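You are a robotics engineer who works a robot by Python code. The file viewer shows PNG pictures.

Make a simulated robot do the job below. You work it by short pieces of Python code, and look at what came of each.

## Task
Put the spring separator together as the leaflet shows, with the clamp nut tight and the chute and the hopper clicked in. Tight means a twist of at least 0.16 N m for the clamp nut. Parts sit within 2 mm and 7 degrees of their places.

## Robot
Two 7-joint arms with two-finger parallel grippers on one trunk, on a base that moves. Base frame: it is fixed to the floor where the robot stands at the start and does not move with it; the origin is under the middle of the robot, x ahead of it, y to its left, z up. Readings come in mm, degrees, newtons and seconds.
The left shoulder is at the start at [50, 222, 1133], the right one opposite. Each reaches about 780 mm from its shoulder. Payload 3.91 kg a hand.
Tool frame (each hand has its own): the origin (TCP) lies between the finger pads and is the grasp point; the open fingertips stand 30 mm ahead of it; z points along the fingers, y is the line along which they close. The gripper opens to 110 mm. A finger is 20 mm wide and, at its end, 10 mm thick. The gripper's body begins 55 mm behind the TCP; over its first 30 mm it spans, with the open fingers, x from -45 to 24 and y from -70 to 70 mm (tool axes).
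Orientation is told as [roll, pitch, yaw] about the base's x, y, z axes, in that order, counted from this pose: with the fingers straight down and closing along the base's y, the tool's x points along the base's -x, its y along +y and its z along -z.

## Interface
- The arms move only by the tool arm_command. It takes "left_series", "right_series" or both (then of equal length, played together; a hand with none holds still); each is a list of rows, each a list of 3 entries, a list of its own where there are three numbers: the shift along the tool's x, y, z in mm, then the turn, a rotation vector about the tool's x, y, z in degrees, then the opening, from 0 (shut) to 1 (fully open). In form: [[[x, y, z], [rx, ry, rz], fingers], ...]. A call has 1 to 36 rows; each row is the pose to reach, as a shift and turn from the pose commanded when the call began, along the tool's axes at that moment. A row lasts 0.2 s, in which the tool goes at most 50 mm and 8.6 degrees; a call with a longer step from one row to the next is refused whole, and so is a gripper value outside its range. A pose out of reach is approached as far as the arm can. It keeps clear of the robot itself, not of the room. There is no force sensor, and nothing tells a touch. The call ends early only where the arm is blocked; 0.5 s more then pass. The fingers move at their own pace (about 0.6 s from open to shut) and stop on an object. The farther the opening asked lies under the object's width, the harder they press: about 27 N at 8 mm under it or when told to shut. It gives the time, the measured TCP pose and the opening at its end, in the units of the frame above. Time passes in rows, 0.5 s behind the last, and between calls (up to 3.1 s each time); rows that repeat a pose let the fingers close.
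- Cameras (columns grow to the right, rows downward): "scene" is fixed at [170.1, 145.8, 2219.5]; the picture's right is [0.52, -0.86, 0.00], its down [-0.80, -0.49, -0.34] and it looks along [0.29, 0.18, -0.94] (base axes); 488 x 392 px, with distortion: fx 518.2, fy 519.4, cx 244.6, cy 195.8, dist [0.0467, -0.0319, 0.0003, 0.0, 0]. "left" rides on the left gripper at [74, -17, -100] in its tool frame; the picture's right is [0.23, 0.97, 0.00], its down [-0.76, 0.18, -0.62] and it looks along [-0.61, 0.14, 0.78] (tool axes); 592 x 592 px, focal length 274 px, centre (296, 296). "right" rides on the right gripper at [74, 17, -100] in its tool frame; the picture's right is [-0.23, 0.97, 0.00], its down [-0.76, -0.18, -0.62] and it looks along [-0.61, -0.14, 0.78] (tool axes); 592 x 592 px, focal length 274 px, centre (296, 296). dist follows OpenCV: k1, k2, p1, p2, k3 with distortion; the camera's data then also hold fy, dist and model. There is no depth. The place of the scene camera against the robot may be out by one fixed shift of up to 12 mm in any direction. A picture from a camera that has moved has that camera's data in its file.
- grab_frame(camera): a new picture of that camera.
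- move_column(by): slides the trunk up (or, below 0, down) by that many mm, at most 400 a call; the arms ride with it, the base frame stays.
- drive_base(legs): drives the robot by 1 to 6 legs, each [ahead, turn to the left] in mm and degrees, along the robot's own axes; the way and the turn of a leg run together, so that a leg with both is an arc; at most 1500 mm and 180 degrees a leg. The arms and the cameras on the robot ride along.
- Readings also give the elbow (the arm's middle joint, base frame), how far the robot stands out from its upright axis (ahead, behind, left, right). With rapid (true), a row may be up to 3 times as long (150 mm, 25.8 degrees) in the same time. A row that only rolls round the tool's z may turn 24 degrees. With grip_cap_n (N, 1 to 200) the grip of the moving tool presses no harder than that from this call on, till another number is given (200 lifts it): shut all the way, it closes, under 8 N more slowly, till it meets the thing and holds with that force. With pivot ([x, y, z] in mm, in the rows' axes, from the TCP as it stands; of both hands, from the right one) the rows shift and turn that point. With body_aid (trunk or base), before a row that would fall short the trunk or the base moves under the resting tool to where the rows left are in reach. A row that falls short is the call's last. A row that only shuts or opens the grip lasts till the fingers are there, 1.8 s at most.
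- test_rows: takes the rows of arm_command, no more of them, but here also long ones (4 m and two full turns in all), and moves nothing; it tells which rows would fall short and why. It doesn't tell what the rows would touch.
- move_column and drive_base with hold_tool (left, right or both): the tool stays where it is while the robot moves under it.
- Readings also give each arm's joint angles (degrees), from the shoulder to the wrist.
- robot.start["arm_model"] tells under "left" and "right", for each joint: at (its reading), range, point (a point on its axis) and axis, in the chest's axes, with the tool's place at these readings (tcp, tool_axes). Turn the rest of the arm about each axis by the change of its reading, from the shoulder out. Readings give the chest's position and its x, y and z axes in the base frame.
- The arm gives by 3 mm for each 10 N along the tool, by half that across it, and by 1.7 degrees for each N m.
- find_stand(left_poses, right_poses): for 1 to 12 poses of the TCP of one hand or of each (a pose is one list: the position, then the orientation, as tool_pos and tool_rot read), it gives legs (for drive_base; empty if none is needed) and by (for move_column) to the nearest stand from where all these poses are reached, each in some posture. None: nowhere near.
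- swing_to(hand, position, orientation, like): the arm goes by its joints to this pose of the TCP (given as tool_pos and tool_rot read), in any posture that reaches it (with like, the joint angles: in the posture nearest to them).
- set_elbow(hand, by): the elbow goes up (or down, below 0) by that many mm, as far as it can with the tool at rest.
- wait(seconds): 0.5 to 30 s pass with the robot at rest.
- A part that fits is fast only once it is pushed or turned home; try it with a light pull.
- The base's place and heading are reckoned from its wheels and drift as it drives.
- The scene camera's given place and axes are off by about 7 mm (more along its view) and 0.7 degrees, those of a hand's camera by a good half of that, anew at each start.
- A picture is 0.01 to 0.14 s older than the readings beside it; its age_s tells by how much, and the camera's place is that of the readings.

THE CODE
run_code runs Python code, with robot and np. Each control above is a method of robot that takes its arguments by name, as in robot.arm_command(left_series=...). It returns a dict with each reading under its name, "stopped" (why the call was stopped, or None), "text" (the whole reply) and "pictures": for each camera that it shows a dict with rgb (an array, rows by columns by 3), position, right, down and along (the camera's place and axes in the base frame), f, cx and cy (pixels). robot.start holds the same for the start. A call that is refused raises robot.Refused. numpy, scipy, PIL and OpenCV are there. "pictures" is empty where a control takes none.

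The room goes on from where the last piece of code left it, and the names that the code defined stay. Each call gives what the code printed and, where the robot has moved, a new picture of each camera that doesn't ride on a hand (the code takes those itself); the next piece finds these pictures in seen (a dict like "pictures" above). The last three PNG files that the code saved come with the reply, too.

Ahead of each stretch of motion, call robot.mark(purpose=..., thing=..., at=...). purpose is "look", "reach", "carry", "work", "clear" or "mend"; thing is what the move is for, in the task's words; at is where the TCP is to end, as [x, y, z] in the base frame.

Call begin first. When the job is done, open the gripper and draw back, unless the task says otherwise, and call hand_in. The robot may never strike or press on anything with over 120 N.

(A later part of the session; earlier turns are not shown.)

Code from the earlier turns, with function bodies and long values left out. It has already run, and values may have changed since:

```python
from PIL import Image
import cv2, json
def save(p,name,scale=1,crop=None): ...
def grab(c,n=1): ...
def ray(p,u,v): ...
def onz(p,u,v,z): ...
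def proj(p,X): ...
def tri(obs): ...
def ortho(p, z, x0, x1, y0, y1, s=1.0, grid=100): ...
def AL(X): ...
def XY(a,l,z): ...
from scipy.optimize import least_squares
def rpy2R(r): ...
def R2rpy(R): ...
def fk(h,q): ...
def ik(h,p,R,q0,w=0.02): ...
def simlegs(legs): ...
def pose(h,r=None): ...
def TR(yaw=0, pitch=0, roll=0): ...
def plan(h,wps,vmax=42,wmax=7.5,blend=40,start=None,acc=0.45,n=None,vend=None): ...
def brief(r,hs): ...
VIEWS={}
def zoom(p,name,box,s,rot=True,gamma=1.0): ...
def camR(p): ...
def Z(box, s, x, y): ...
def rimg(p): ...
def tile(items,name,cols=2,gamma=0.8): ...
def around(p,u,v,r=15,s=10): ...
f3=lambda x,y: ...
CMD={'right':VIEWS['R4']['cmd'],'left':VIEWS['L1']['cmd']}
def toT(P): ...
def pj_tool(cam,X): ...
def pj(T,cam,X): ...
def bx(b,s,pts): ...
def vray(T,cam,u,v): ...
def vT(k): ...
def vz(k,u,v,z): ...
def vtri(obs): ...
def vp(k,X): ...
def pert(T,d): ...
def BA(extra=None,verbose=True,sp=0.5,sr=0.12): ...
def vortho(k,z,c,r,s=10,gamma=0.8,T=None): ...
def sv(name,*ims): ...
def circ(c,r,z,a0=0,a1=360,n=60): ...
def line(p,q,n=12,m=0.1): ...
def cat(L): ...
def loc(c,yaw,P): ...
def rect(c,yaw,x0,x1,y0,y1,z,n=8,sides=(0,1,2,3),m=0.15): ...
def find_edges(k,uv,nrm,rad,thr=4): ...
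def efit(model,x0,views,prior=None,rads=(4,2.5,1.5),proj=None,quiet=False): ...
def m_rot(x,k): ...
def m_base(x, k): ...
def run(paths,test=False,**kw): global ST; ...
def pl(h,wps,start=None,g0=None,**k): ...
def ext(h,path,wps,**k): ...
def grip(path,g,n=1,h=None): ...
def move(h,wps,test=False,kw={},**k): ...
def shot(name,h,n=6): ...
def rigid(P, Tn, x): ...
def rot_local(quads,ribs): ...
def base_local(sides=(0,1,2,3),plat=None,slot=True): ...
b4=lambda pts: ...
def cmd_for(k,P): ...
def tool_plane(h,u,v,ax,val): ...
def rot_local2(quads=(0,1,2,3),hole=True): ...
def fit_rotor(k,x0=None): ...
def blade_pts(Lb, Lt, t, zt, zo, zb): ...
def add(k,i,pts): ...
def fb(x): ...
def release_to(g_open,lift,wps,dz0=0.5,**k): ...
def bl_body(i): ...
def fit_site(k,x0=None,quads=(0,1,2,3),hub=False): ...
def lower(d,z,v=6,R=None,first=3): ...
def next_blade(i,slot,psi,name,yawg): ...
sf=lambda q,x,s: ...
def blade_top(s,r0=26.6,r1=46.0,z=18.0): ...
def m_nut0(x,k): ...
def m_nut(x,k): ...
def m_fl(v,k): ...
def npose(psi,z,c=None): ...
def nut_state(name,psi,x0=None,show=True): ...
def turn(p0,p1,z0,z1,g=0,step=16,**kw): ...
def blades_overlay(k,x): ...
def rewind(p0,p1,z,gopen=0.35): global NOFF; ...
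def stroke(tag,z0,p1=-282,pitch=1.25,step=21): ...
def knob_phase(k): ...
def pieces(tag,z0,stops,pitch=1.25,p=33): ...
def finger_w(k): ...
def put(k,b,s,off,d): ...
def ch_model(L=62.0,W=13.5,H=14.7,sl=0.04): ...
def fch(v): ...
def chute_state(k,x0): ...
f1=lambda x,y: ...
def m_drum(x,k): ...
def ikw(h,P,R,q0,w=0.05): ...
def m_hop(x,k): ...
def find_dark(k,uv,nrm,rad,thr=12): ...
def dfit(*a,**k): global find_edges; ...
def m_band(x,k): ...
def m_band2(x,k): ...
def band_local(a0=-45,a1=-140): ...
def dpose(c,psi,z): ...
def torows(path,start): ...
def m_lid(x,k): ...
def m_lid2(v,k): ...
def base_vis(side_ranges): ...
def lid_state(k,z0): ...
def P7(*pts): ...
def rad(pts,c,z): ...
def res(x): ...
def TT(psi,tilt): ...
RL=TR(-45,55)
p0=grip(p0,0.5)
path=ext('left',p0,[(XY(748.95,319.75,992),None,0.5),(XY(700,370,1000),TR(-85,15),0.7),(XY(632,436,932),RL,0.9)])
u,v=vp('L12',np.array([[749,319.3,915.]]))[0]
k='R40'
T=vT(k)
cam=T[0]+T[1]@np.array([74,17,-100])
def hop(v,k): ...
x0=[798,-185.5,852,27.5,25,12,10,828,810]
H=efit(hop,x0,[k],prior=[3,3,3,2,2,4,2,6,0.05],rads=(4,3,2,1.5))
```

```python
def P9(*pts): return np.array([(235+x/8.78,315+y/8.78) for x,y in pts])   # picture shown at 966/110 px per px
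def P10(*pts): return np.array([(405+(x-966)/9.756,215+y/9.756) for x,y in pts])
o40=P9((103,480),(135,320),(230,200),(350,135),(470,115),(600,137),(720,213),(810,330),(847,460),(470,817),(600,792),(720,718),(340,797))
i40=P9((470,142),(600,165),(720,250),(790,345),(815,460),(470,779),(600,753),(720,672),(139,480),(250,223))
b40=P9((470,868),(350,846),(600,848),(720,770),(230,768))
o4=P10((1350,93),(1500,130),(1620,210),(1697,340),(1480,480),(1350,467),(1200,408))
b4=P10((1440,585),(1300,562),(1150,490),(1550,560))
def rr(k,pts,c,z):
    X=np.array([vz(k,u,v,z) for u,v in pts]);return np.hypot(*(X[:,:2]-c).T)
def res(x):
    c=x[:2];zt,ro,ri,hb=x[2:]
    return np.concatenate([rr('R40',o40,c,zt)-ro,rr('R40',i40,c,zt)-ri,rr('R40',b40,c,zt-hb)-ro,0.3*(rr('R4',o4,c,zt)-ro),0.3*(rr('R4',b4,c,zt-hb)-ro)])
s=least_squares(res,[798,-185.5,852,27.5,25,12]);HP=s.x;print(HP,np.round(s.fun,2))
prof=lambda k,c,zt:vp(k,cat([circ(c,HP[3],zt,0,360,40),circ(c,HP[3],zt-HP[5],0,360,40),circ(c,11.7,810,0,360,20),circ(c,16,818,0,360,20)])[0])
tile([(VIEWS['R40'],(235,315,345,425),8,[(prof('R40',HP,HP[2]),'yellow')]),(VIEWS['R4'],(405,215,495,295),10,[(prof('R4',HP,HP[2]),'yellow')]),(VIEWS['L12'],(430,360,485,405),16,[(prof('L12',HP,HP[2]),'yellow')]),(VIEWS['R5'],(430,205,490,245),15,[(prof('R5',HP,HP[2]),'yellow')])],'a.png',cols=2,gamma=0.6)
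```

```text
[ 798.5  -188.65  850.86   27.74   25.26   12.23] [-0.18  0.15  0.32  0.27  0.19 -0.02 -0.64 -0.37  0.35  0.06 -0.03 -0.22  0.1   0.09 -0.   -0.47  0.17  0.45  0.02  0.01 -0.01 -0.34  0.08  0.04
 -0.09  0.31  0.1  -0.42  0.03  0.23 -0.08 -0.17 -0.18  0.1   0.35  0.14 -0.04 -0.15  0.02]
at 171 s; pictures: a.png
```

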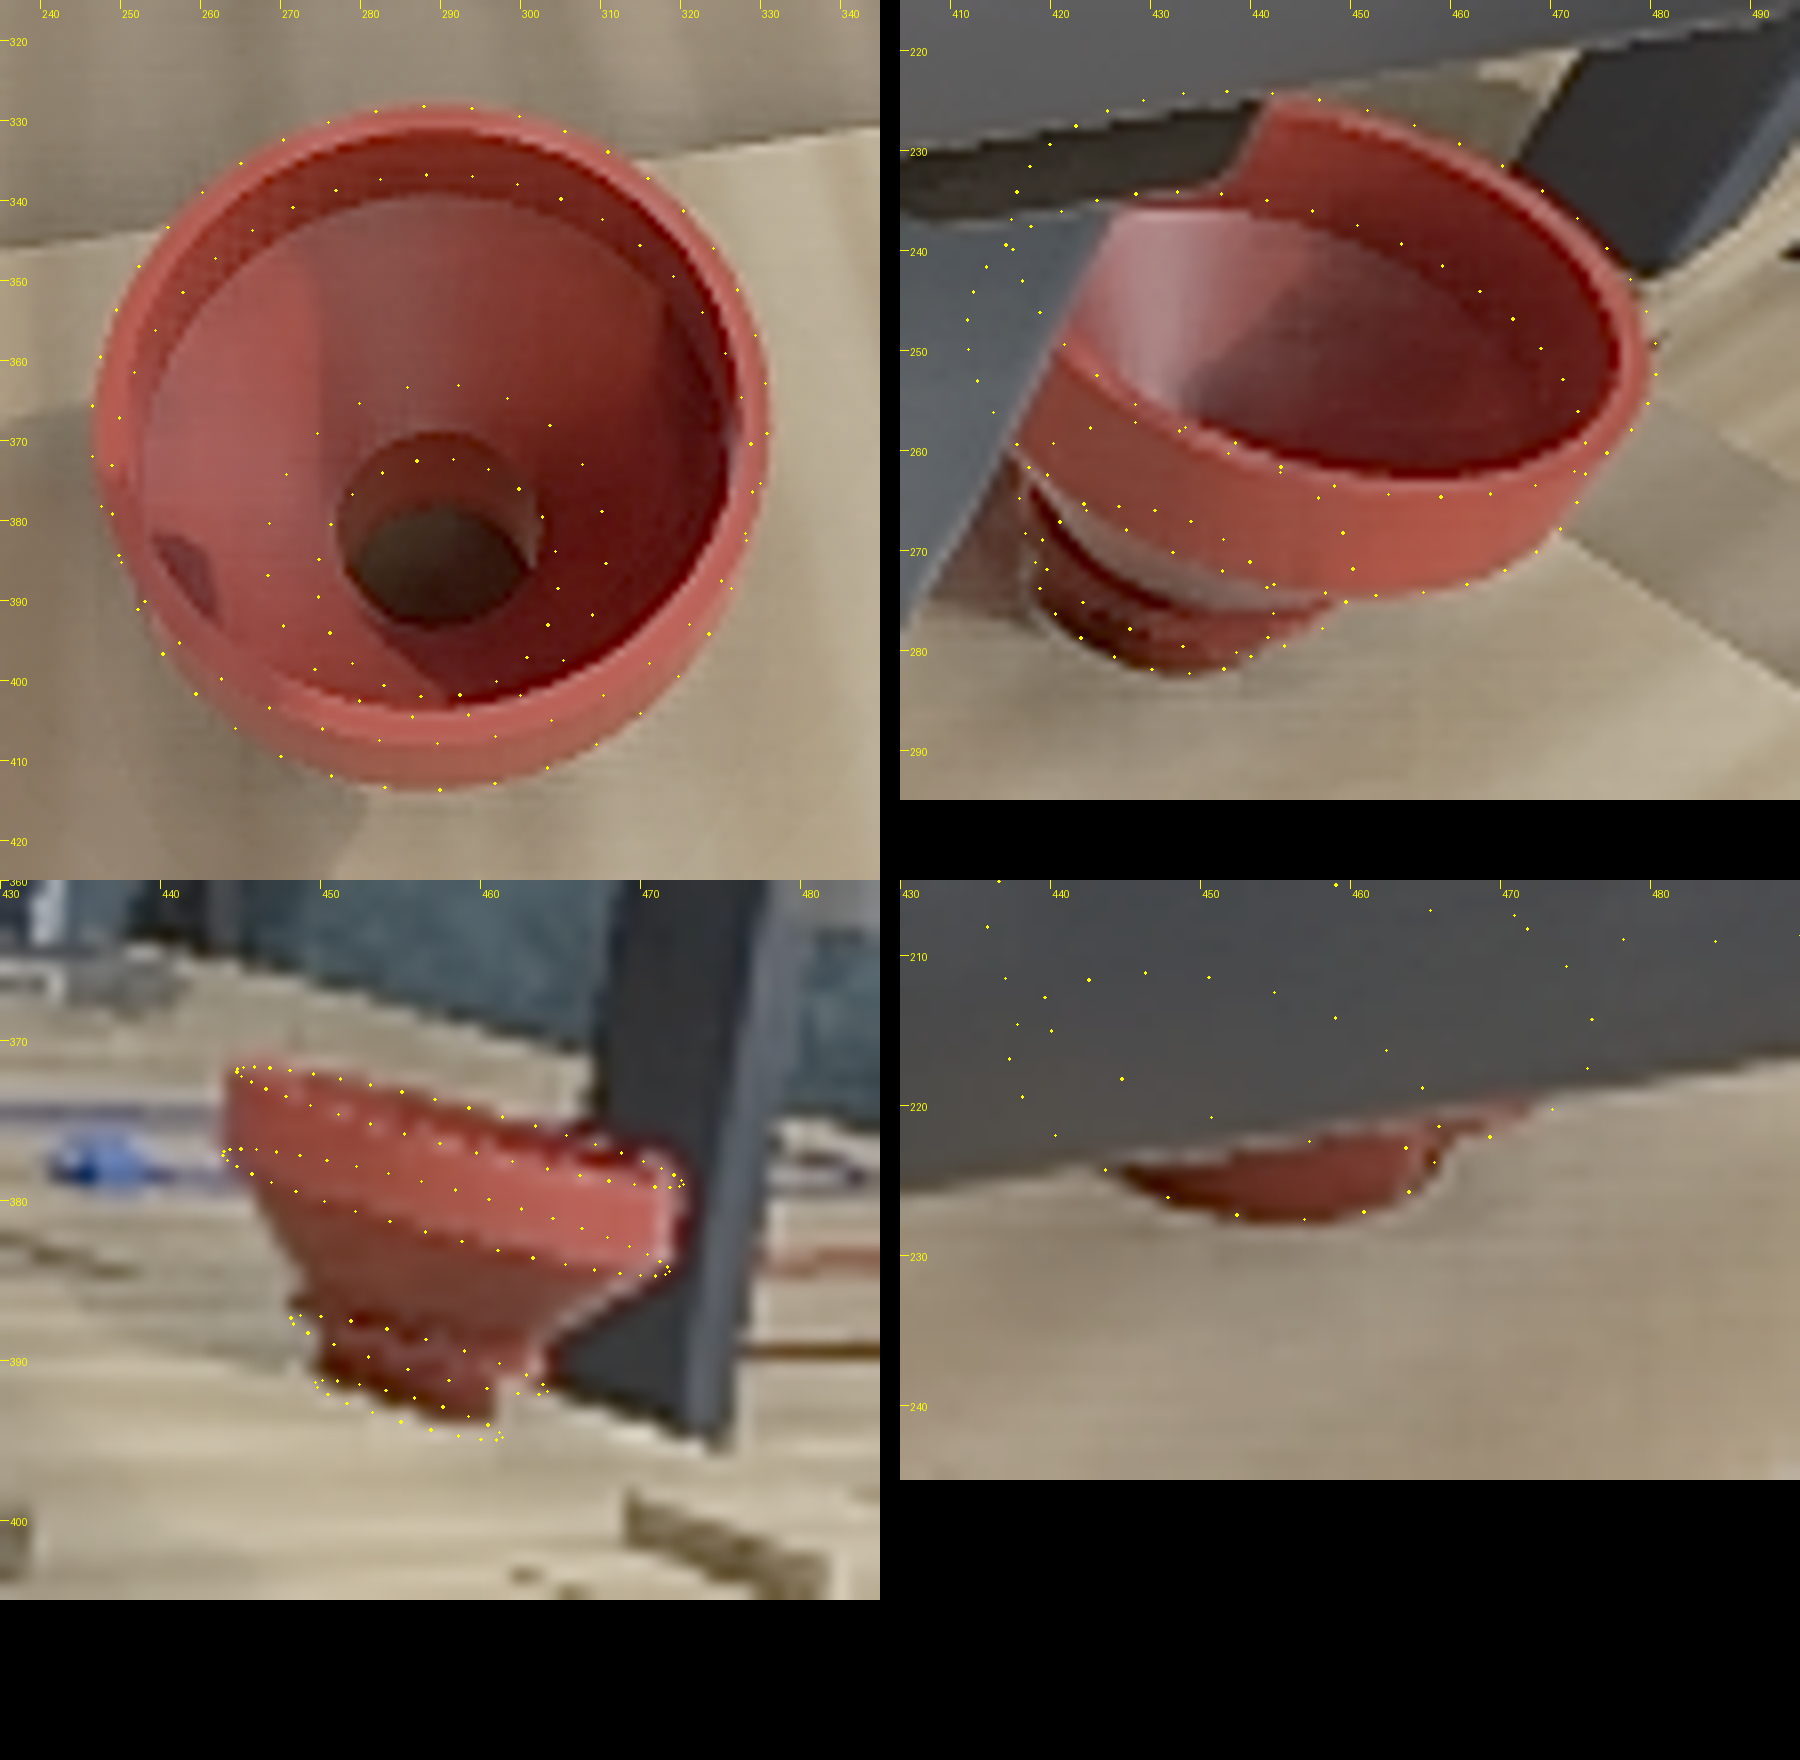

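```python
RH=TR(-88)
G=XY(798.5,-188.6,863.5)
robot.mark(purpose='reach',thing='hopper',at=[float(x) for x in G])
path=pl('right',[(XY(798.5,-188.6,895),RH,0.70),(G,RH,0.66,20)])
path=grip(path,0.66);path=grip(path,0.0)
print([np.round(AL(p),1).tolist()+[round(g,2)] for p,R,g in path])
r=run({'right':path})
shot('R41','right')
carry=[(XY(798.5,-188.6,900),RH,0.0),(XY(775,-60,985),RH,0.0),(XY(755,200,1020),RH,0.0),(XY(748.9,319.3,1012),RH,0.0,30)]
move('right',carry,test=True)
tile([(VIEWS['R41'],(180,220,420,440),8)],'a.png',cols=1,gamma=0.7)
```

```text
[[798.2, -186.9, 908.5, 0.71], [798.5, -188.6, 884.9, 0.69], [798.5, -188.6, 869.0, 0.67], [798.5, -188.6, 863.5, 0.66], [798.5, -188.6, 863.5, 0.66], [798.5, -188.6, 863.5, 0.0]]
right cmd [ 798.5 -188.6  863.5] yaw -88.0 read-cmd [-0.71  0.91 -0.8 ] fk-cmd [-1.24  0.71  0.21] rot [0.1 0.1 0. ] w 53.2 q [79.9, 42.3, -87.7, 41.7, -91.5, 81.6, -94.5]
6 rows t 172.9 stopped None chest z 1137.4
17 rows every row is in reach
at 173 s; pictures: scene, a.png
```

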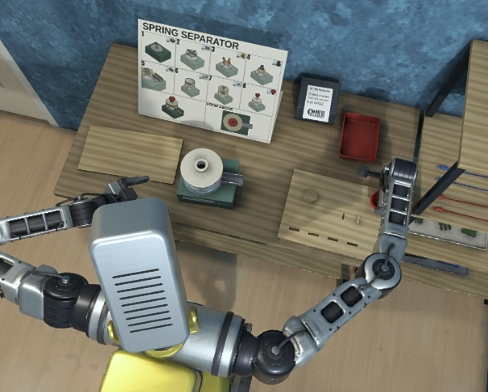

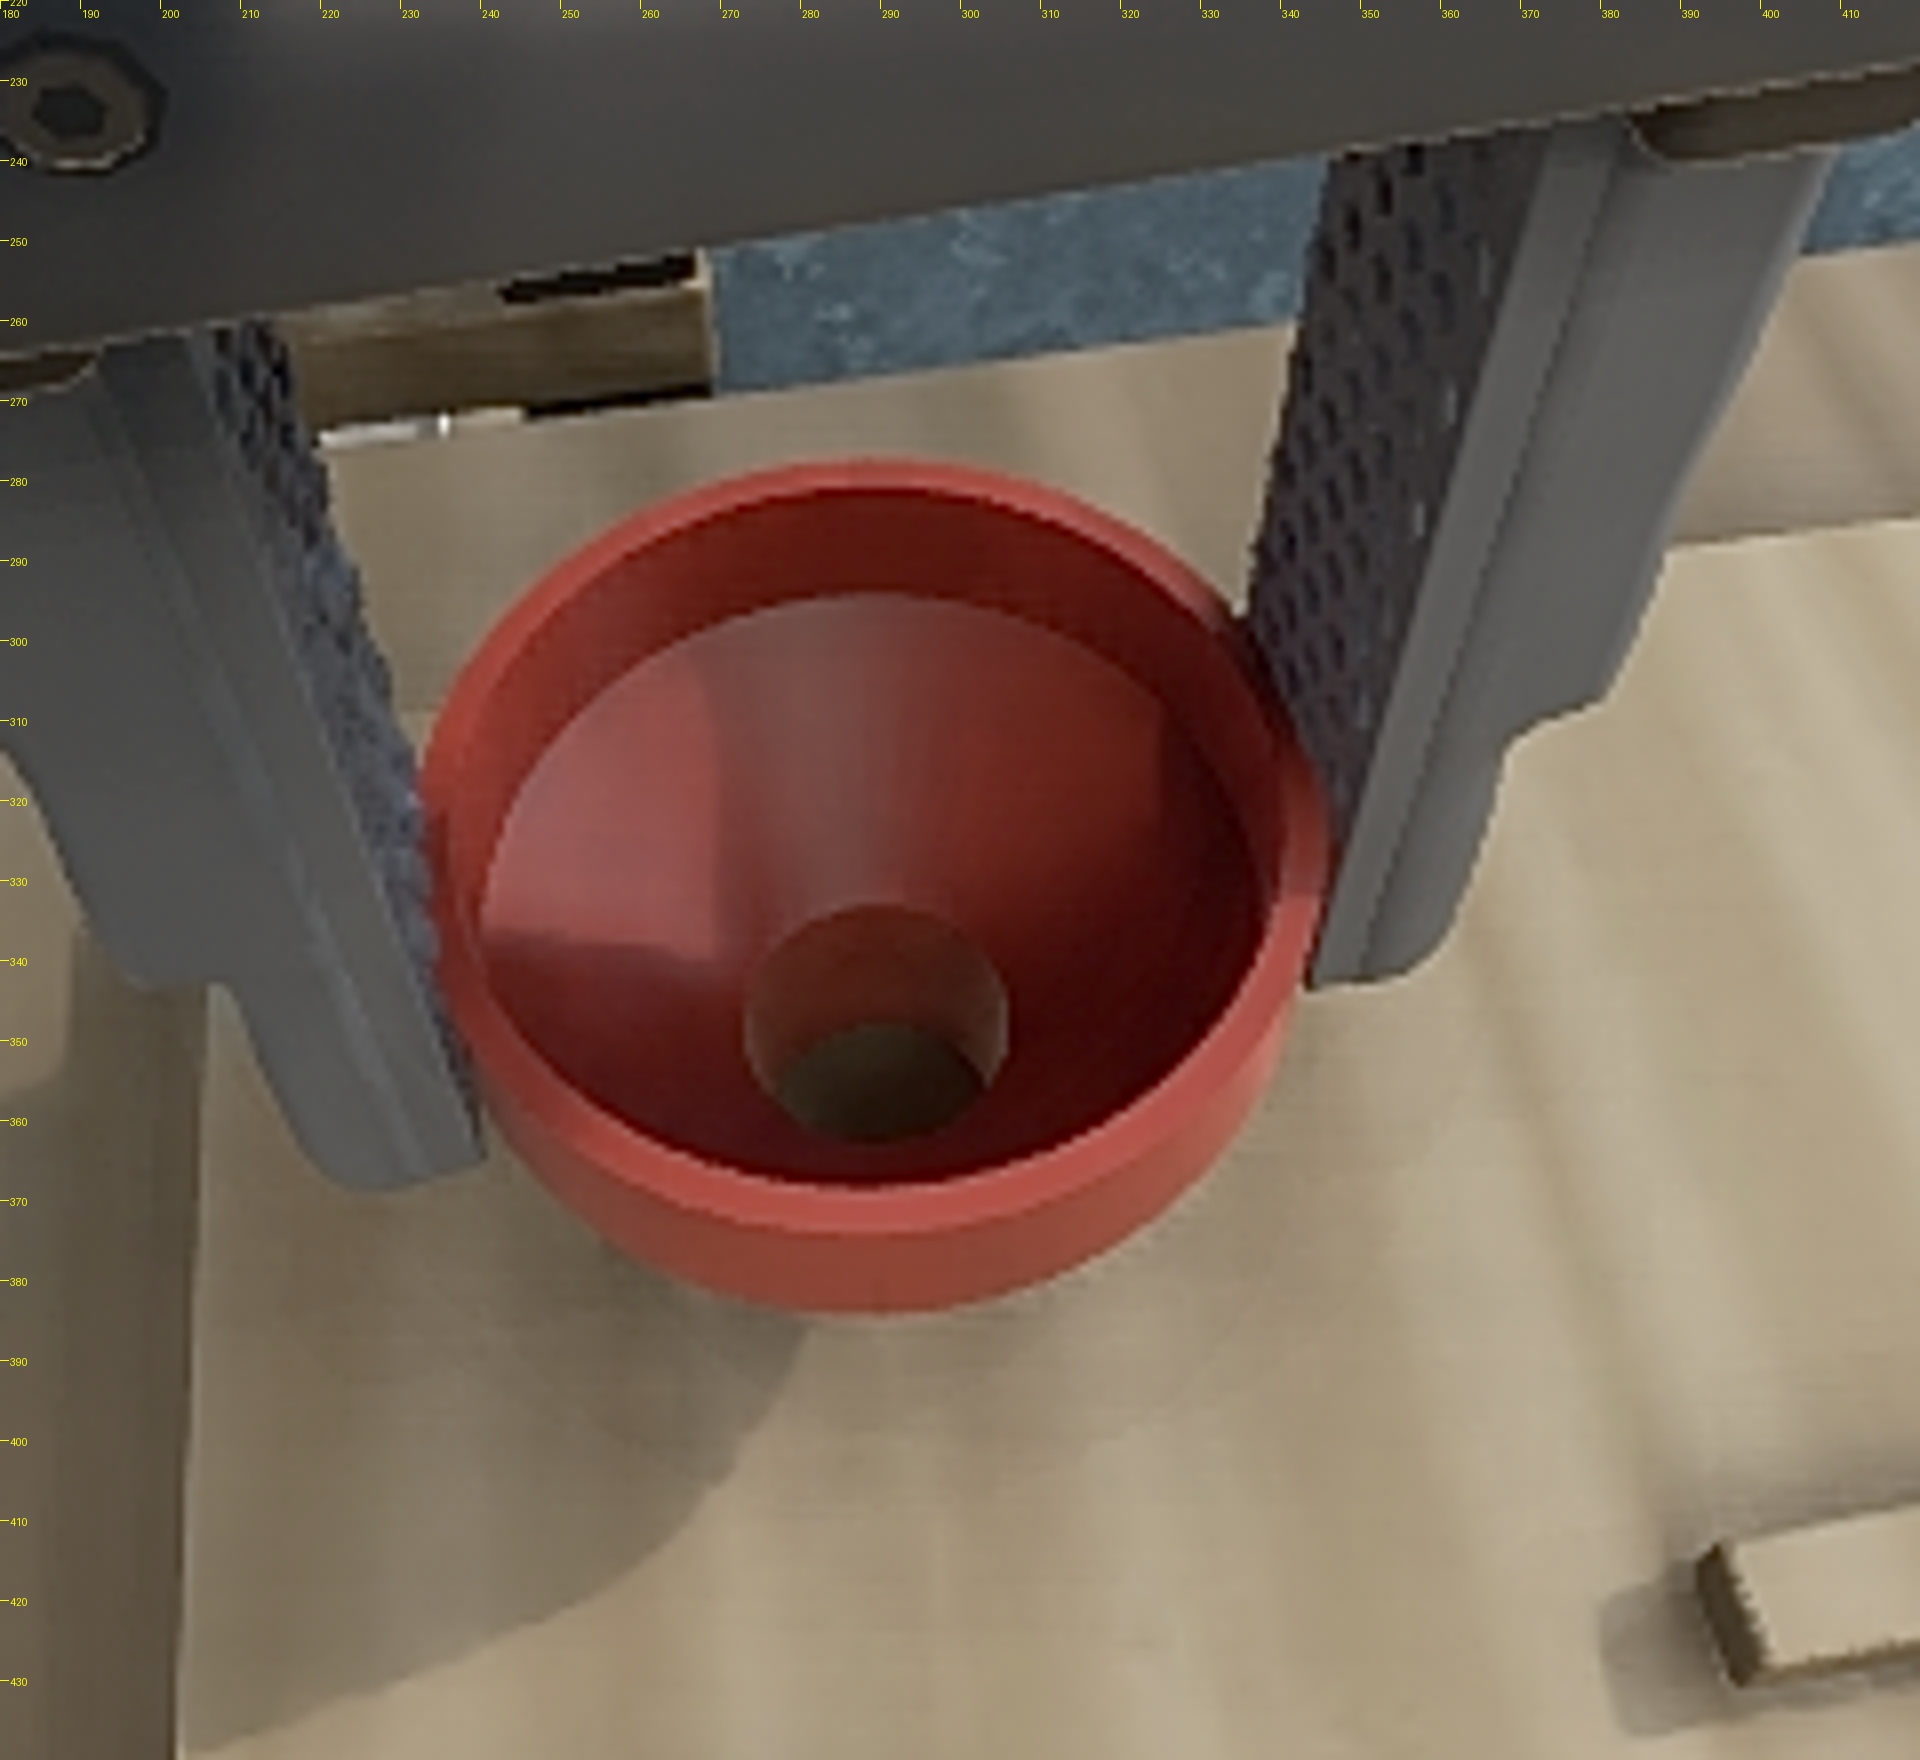

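```python
carry=[(XY(798.5,-188.6,905),RH,0.0),(XY(775,-60,985),RH,0.0),(XY(755,200,1022),RH,0.0),(XY(748.9,319.3,1012),RH,0.0,30)]
path=pl('right',carry)
print([np.round(AL(p),0).tolist() for p,R,g in path])
robot.mark(purpose='carry',thing='hopper',at=[float(x) for x in XY(748.9,319.3,990)])
r=run({'right':path})
shot('R42','right');shot('L13','left')
tile([(VIEWS['R42'],(150,220,440,520),6)],'a.png',cols=1,gamma=0.8)
tile([(VIEWS['L13'],(250,240,390,345),13)],'b.png',cols=1,gamma=0.7)
```

```text
[[798.0, -189.0, 877.0], [797.0, -179.0, 910.0], [791.0, -145.0, 932.0], [784.0, -111.0, 953.0], [778.0, -76.0, 974.0], [774.0, -38.0, 987.0], [770.0, 1.0, 994.0], [767.0, 42.0, 999.0], [764.0, 82.0, 1005.0], [761.0, 122.0, 1011.0], [758.0, 162.0, 1017.0], [755.0, 197.0, 1020.0], [754.0, 226.0, 1020.0], [752.0, 255.0, 1017.0], [751.0, 284.0, 1015.0], [749.0, 310.0, 1013.0], [749.0, 319.0, 1012.0]]
right cmd [ 748.9  319.3 1012. ] yaw -88.0 read-cmd [-0.37 -0.43  1.2 ] fk-cmd [-0.8  -0.93  1.46] rot [0.1 0.1 0. ] w 53.2 q [96.2, -7.1, -86.4, 53.6, -86.6, 95.8, -32.9]
17 rows t 176.8 stopped None chest z 1139.8
at 177 s; pictures: scene, a.png, b.png
```

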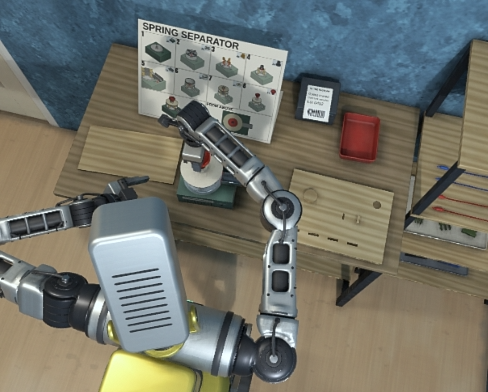

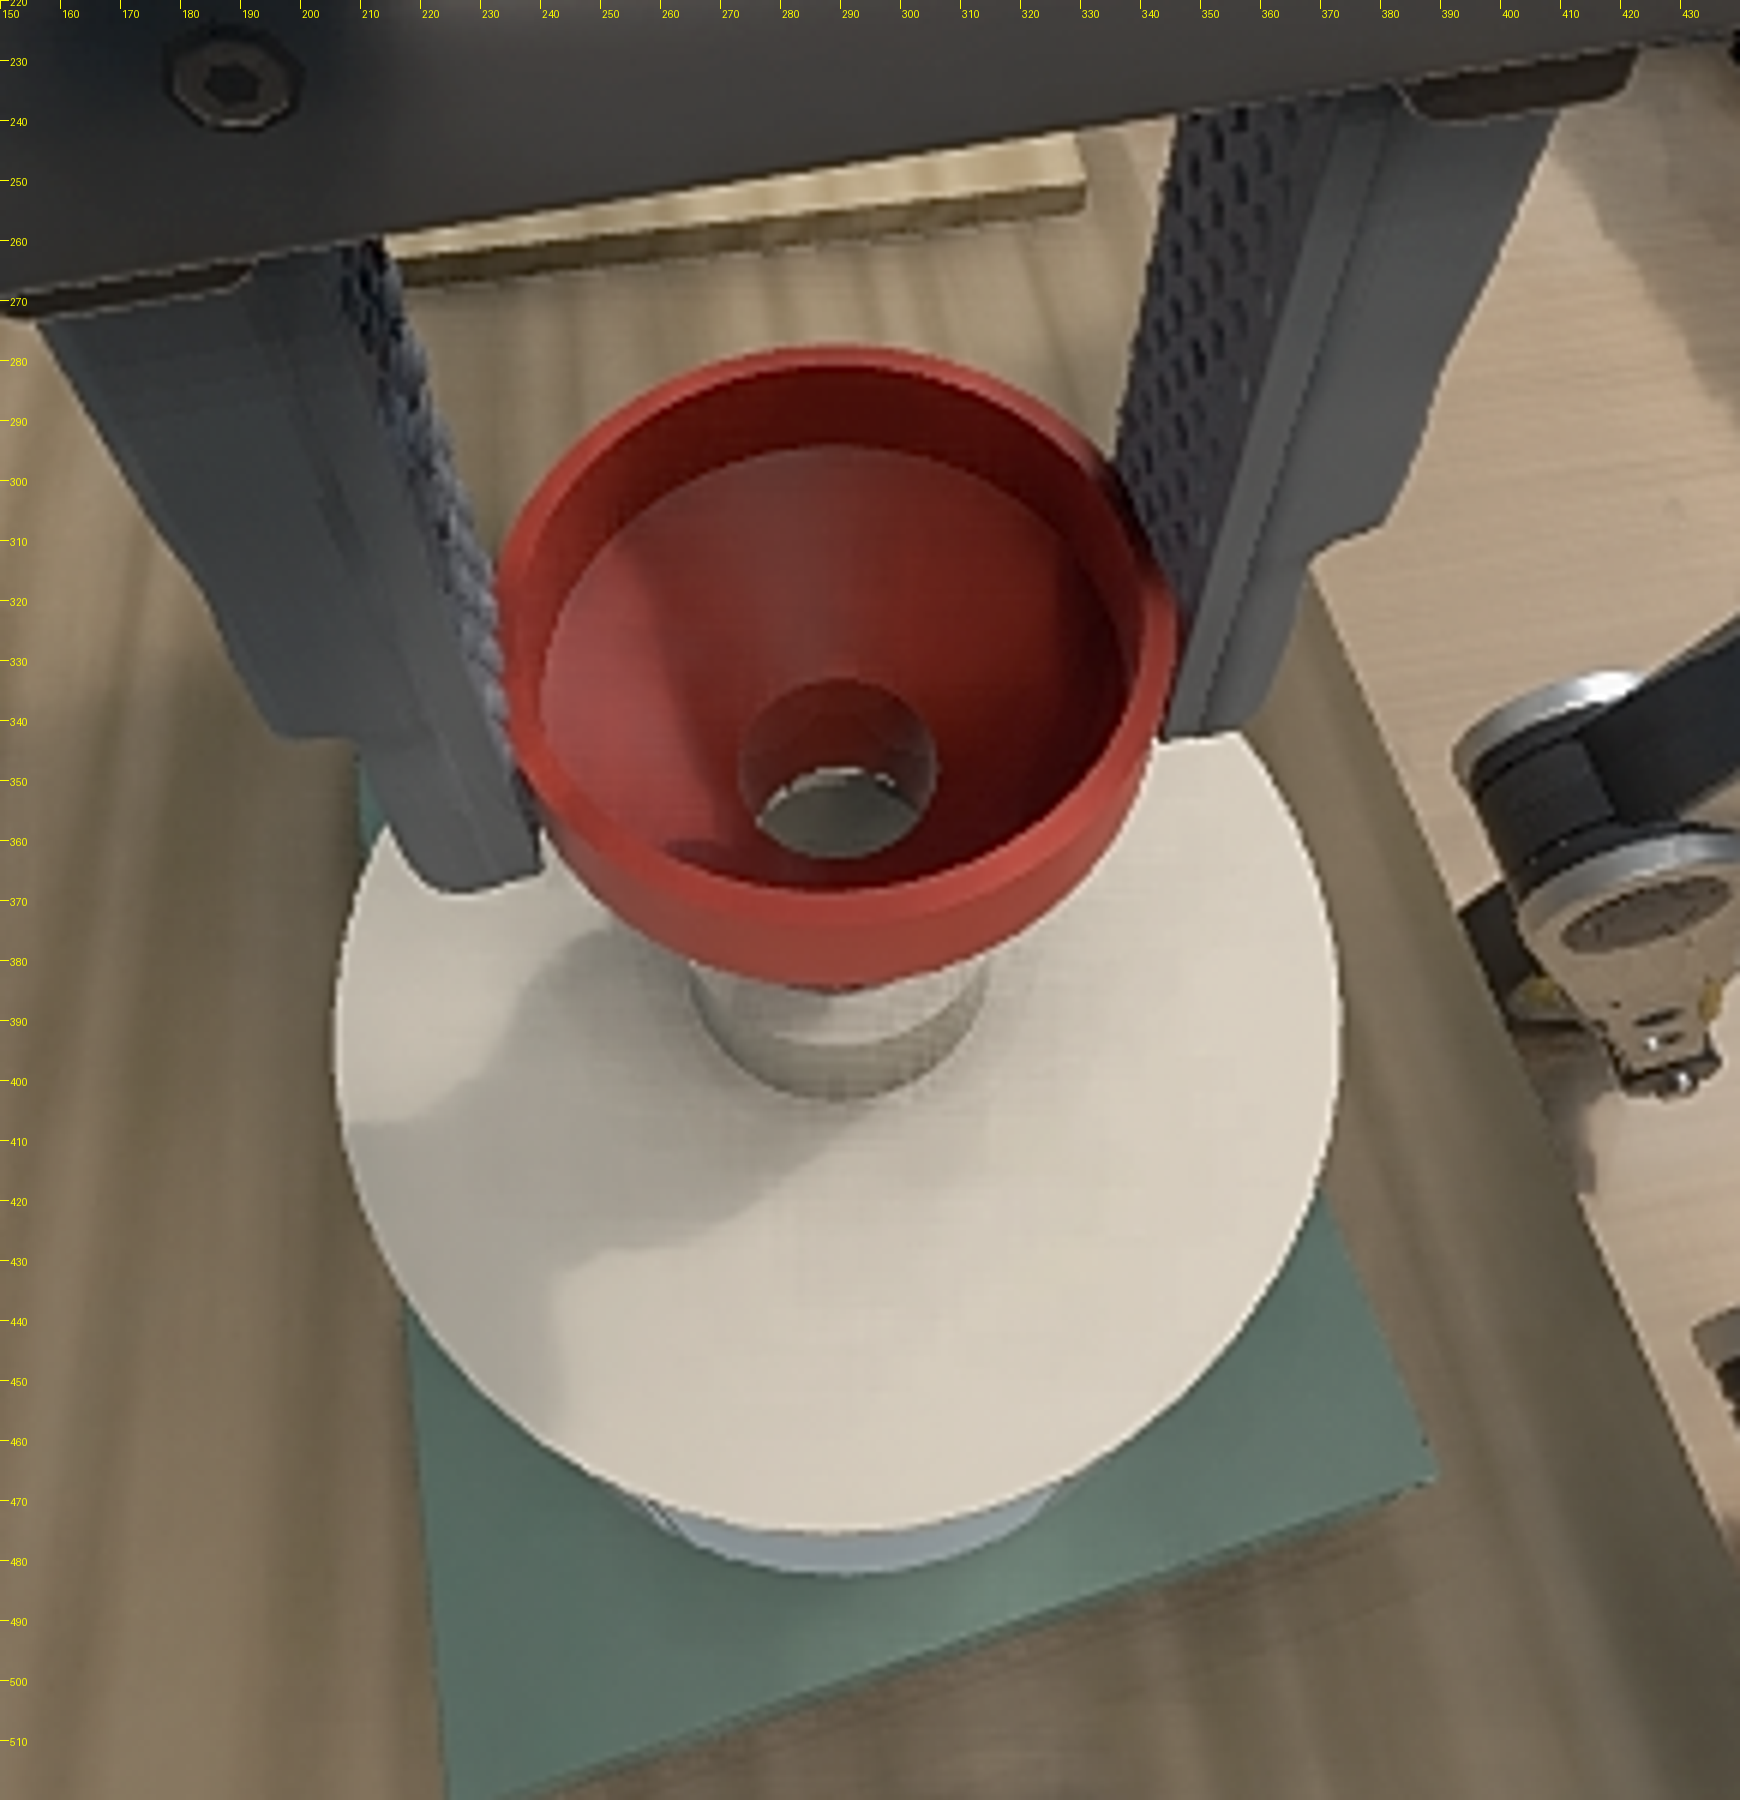

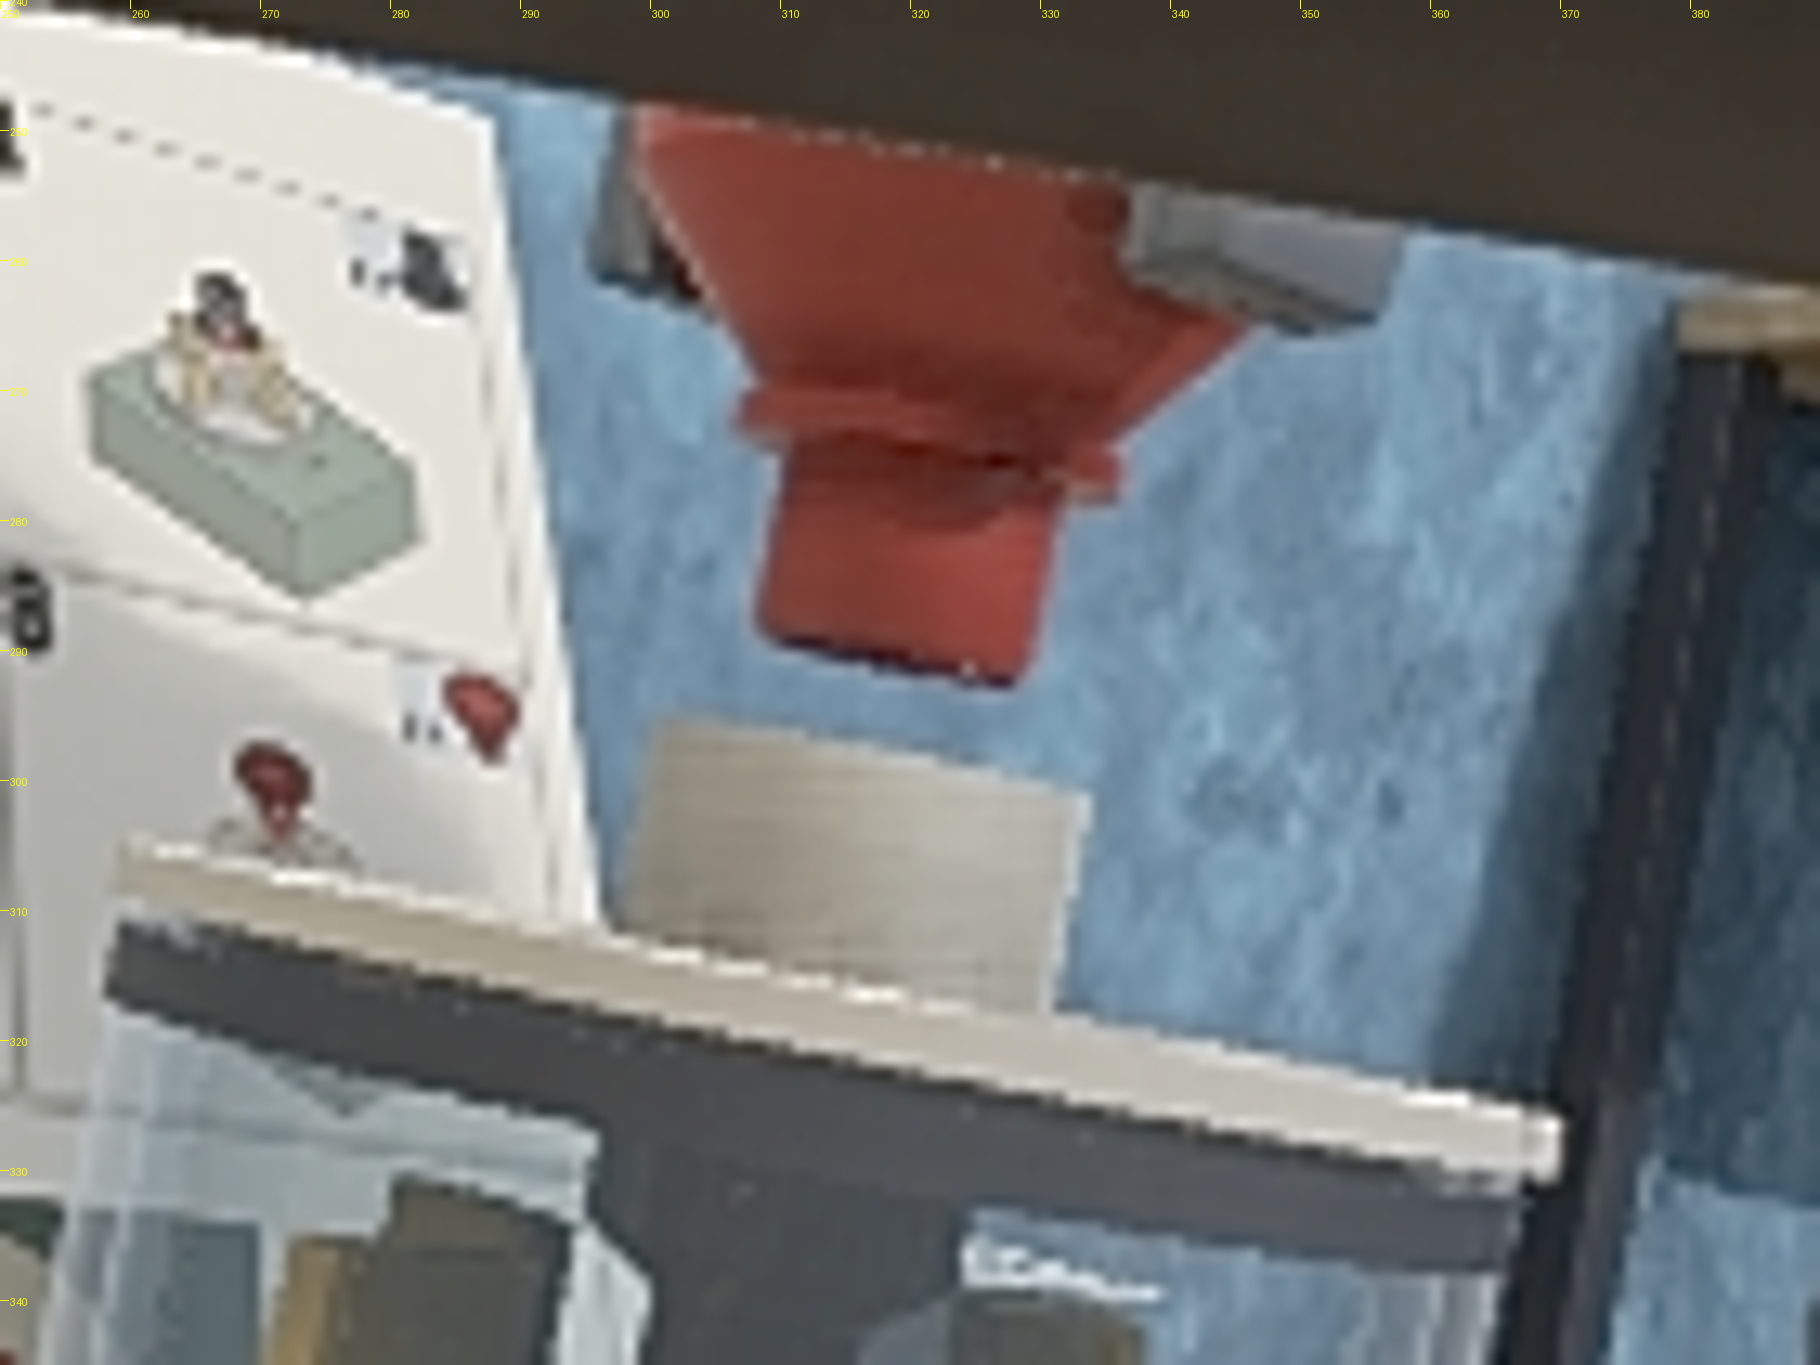

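```python
def side(k,c=(748.9,319.3),z0=915,z1=990,hw=40,s=20,gamma=0.8):
    T=vT(k);cam=T[0]+T[1]@np.array([74,-17,-100]);d=np.array(c)-cam[:2];d/=np.linalg.norm(d);e=np.array([d[1],-d[0]])
    u=-hw+(np.arange(2*hw*s)+.5)/s;z=z1-(np.arange((z1-z0)*s)+.5)/s;U,Z=np.meshgrid(u,z)
    X=np.stack([c[0]+e[0]*U.ravel(),c[1]+e[1]*U.ravel(),Z.ravel()],1)
    uv=(vp(k,X)-0.5).reshape(*U.shape,2).astype(np.float32)
    im=cv2.remap(np.ascontiguousarray(rimg(VIEWS[k])),uv[...,0],uv[...,1],cv2.INTER_CUBIC);raw=im.astype(float)
    im=(255*(im/255.)**gamma).astype(np.uint8)
    for zz in range(-(-z0//10)*10,z1,10): y=(z1-zz)*s-1;im[y,::10]=(255,255,0);cv2.putText(im,str(zz),(2,y-2),0,0.5,(255,255,0),1)
    for x in range(-hw+10,hw,10): im[::10,(x+hw)*s]=(255,255,0);cv2.putText(im,str(x),((x+hw)*s+2,14),0,0.5,(255,255,0),1)
    return im,raw,u,z,e
def span(raw,u,z,za,zb,lim=25):
    m=(z>za)&(z<zb);p=(raw[m,:,0]-raw[m,:,2]).mean(0);out=[]
    w=np.abs(u)<lim;uu=u[w];p=p[w];g=np.gradient(cv2.GaussianBlur(p[None],(0,0),6)[0])
    i=np.argmax(g*(uu<0));j=np.argmin(g*(uu>0));return round((uu[i]+uu[j])/2,2),round((uu[j]-uu[i])/2,2)
im,raw,u,z,e=side('L13');print('e',e)
for za,zb in [(930,936),(936,942),(954,959),(959,964),(967.5,969.5),(972,975)]: print(za,zb,span(raw,u,z,za,zb))
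Image.fromarray(im).save('b.png')
k='R42';T=vT(k)
arcs=lambda v:cat([circ(v[:2],57.95,v[2],a,b,n) for a,b,n in [(-22,62,35),(62,112,10),(112,198,35)]])
l=efit(lambda v,k:arcs(v),[748.9,319.3,926],[k],prior=[3,3,3],rads=(4,2,1.5))
nk=efit(lambda v,k:cat([circ(v[:2],18,v[2]+17.7,45,115,14),circ(v[:2],18,v[2],25,145,24)]),l,[k],prior=[3,3,.05],rads=(2,1.5))
def hop2(v,k):
    c=v[:2];zt=v[2];ro,ri,hb=v[3:6]
    return cat([circ(c,ro,zt,215,325,30),circ(c,ri,zt,40,130,30),circ(c,ri,zt,215,325,30),circ(c,ro,zt-hb,35,130,20),circ(c,ri,zt-hb,185,330,30),circ(v[6:8],9.2,zt-25,0,360,30),circ(v[8:10],9.2,zt-48,240,290,8)])
h=efit(hop2,[748.9,319.3,999.4,27.7,25.2,12.2,748.9,319.3,748.9,319.3],[k],prior=[3,3,3,.05,.3,.5,3,3,3,3],rads=(2,1.5,1.2))
print('lid-hopper',l[:2]-h[:2],'neck-hopper',nk[:2]-h[:2],'along e',(l[:2]-h[:2])@e,'dz',h[2]-l[2])
tile([(VIEWS[k],(190,260,390,490),8,[(vp(k,cat([arcs(l),hop2(h,k),circ(nk,18,nk[2]+17.7,30,140,14),circ(nk,12.6,nk[2]+17.7,220,310,14)])[0]),'cyan')])],'a.png',gamma=0.8)
```

```text
e [-0.66 -0.75]
930 936 (np.float64(-0.45), np.float64(17.82))
936 942 (np.float64(-0.57), np.float64(17.9))
954 959 (np.float64(-0.73), np.float64(11.4))
959 964 (np.float64(-0.68), np.float64(11.45))
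967.5 969.5 (np.float64(-0.85), np.float64(15.58))
972 975 (np.float64(-0.73), np.float64(15.5))
fit [749.3  318.28 925.98] sd [0.03 0.03 0.13] med px 0.08 n 83
fit [749.32 318.21 925.98] sd [0.07 0.05 0.05] med px 0.06 n 39
fit [ 748.95  319.31 1000.66   27.7    25.21   11.77  749.24  321.29  748.61  318.6 ] sd [0.04 0.14 0.21 0.05 0.06 0.09 0.06 0.12 0.28 0.14] med px 0.07 n 186
lid-hopper [ 0.35 -1.03] neck-hopper [ 0.37 -1.1 ] along e 0.5404783979544702 dz 74.68479901493254
at 177 s; pictures: b.png, a.png
```

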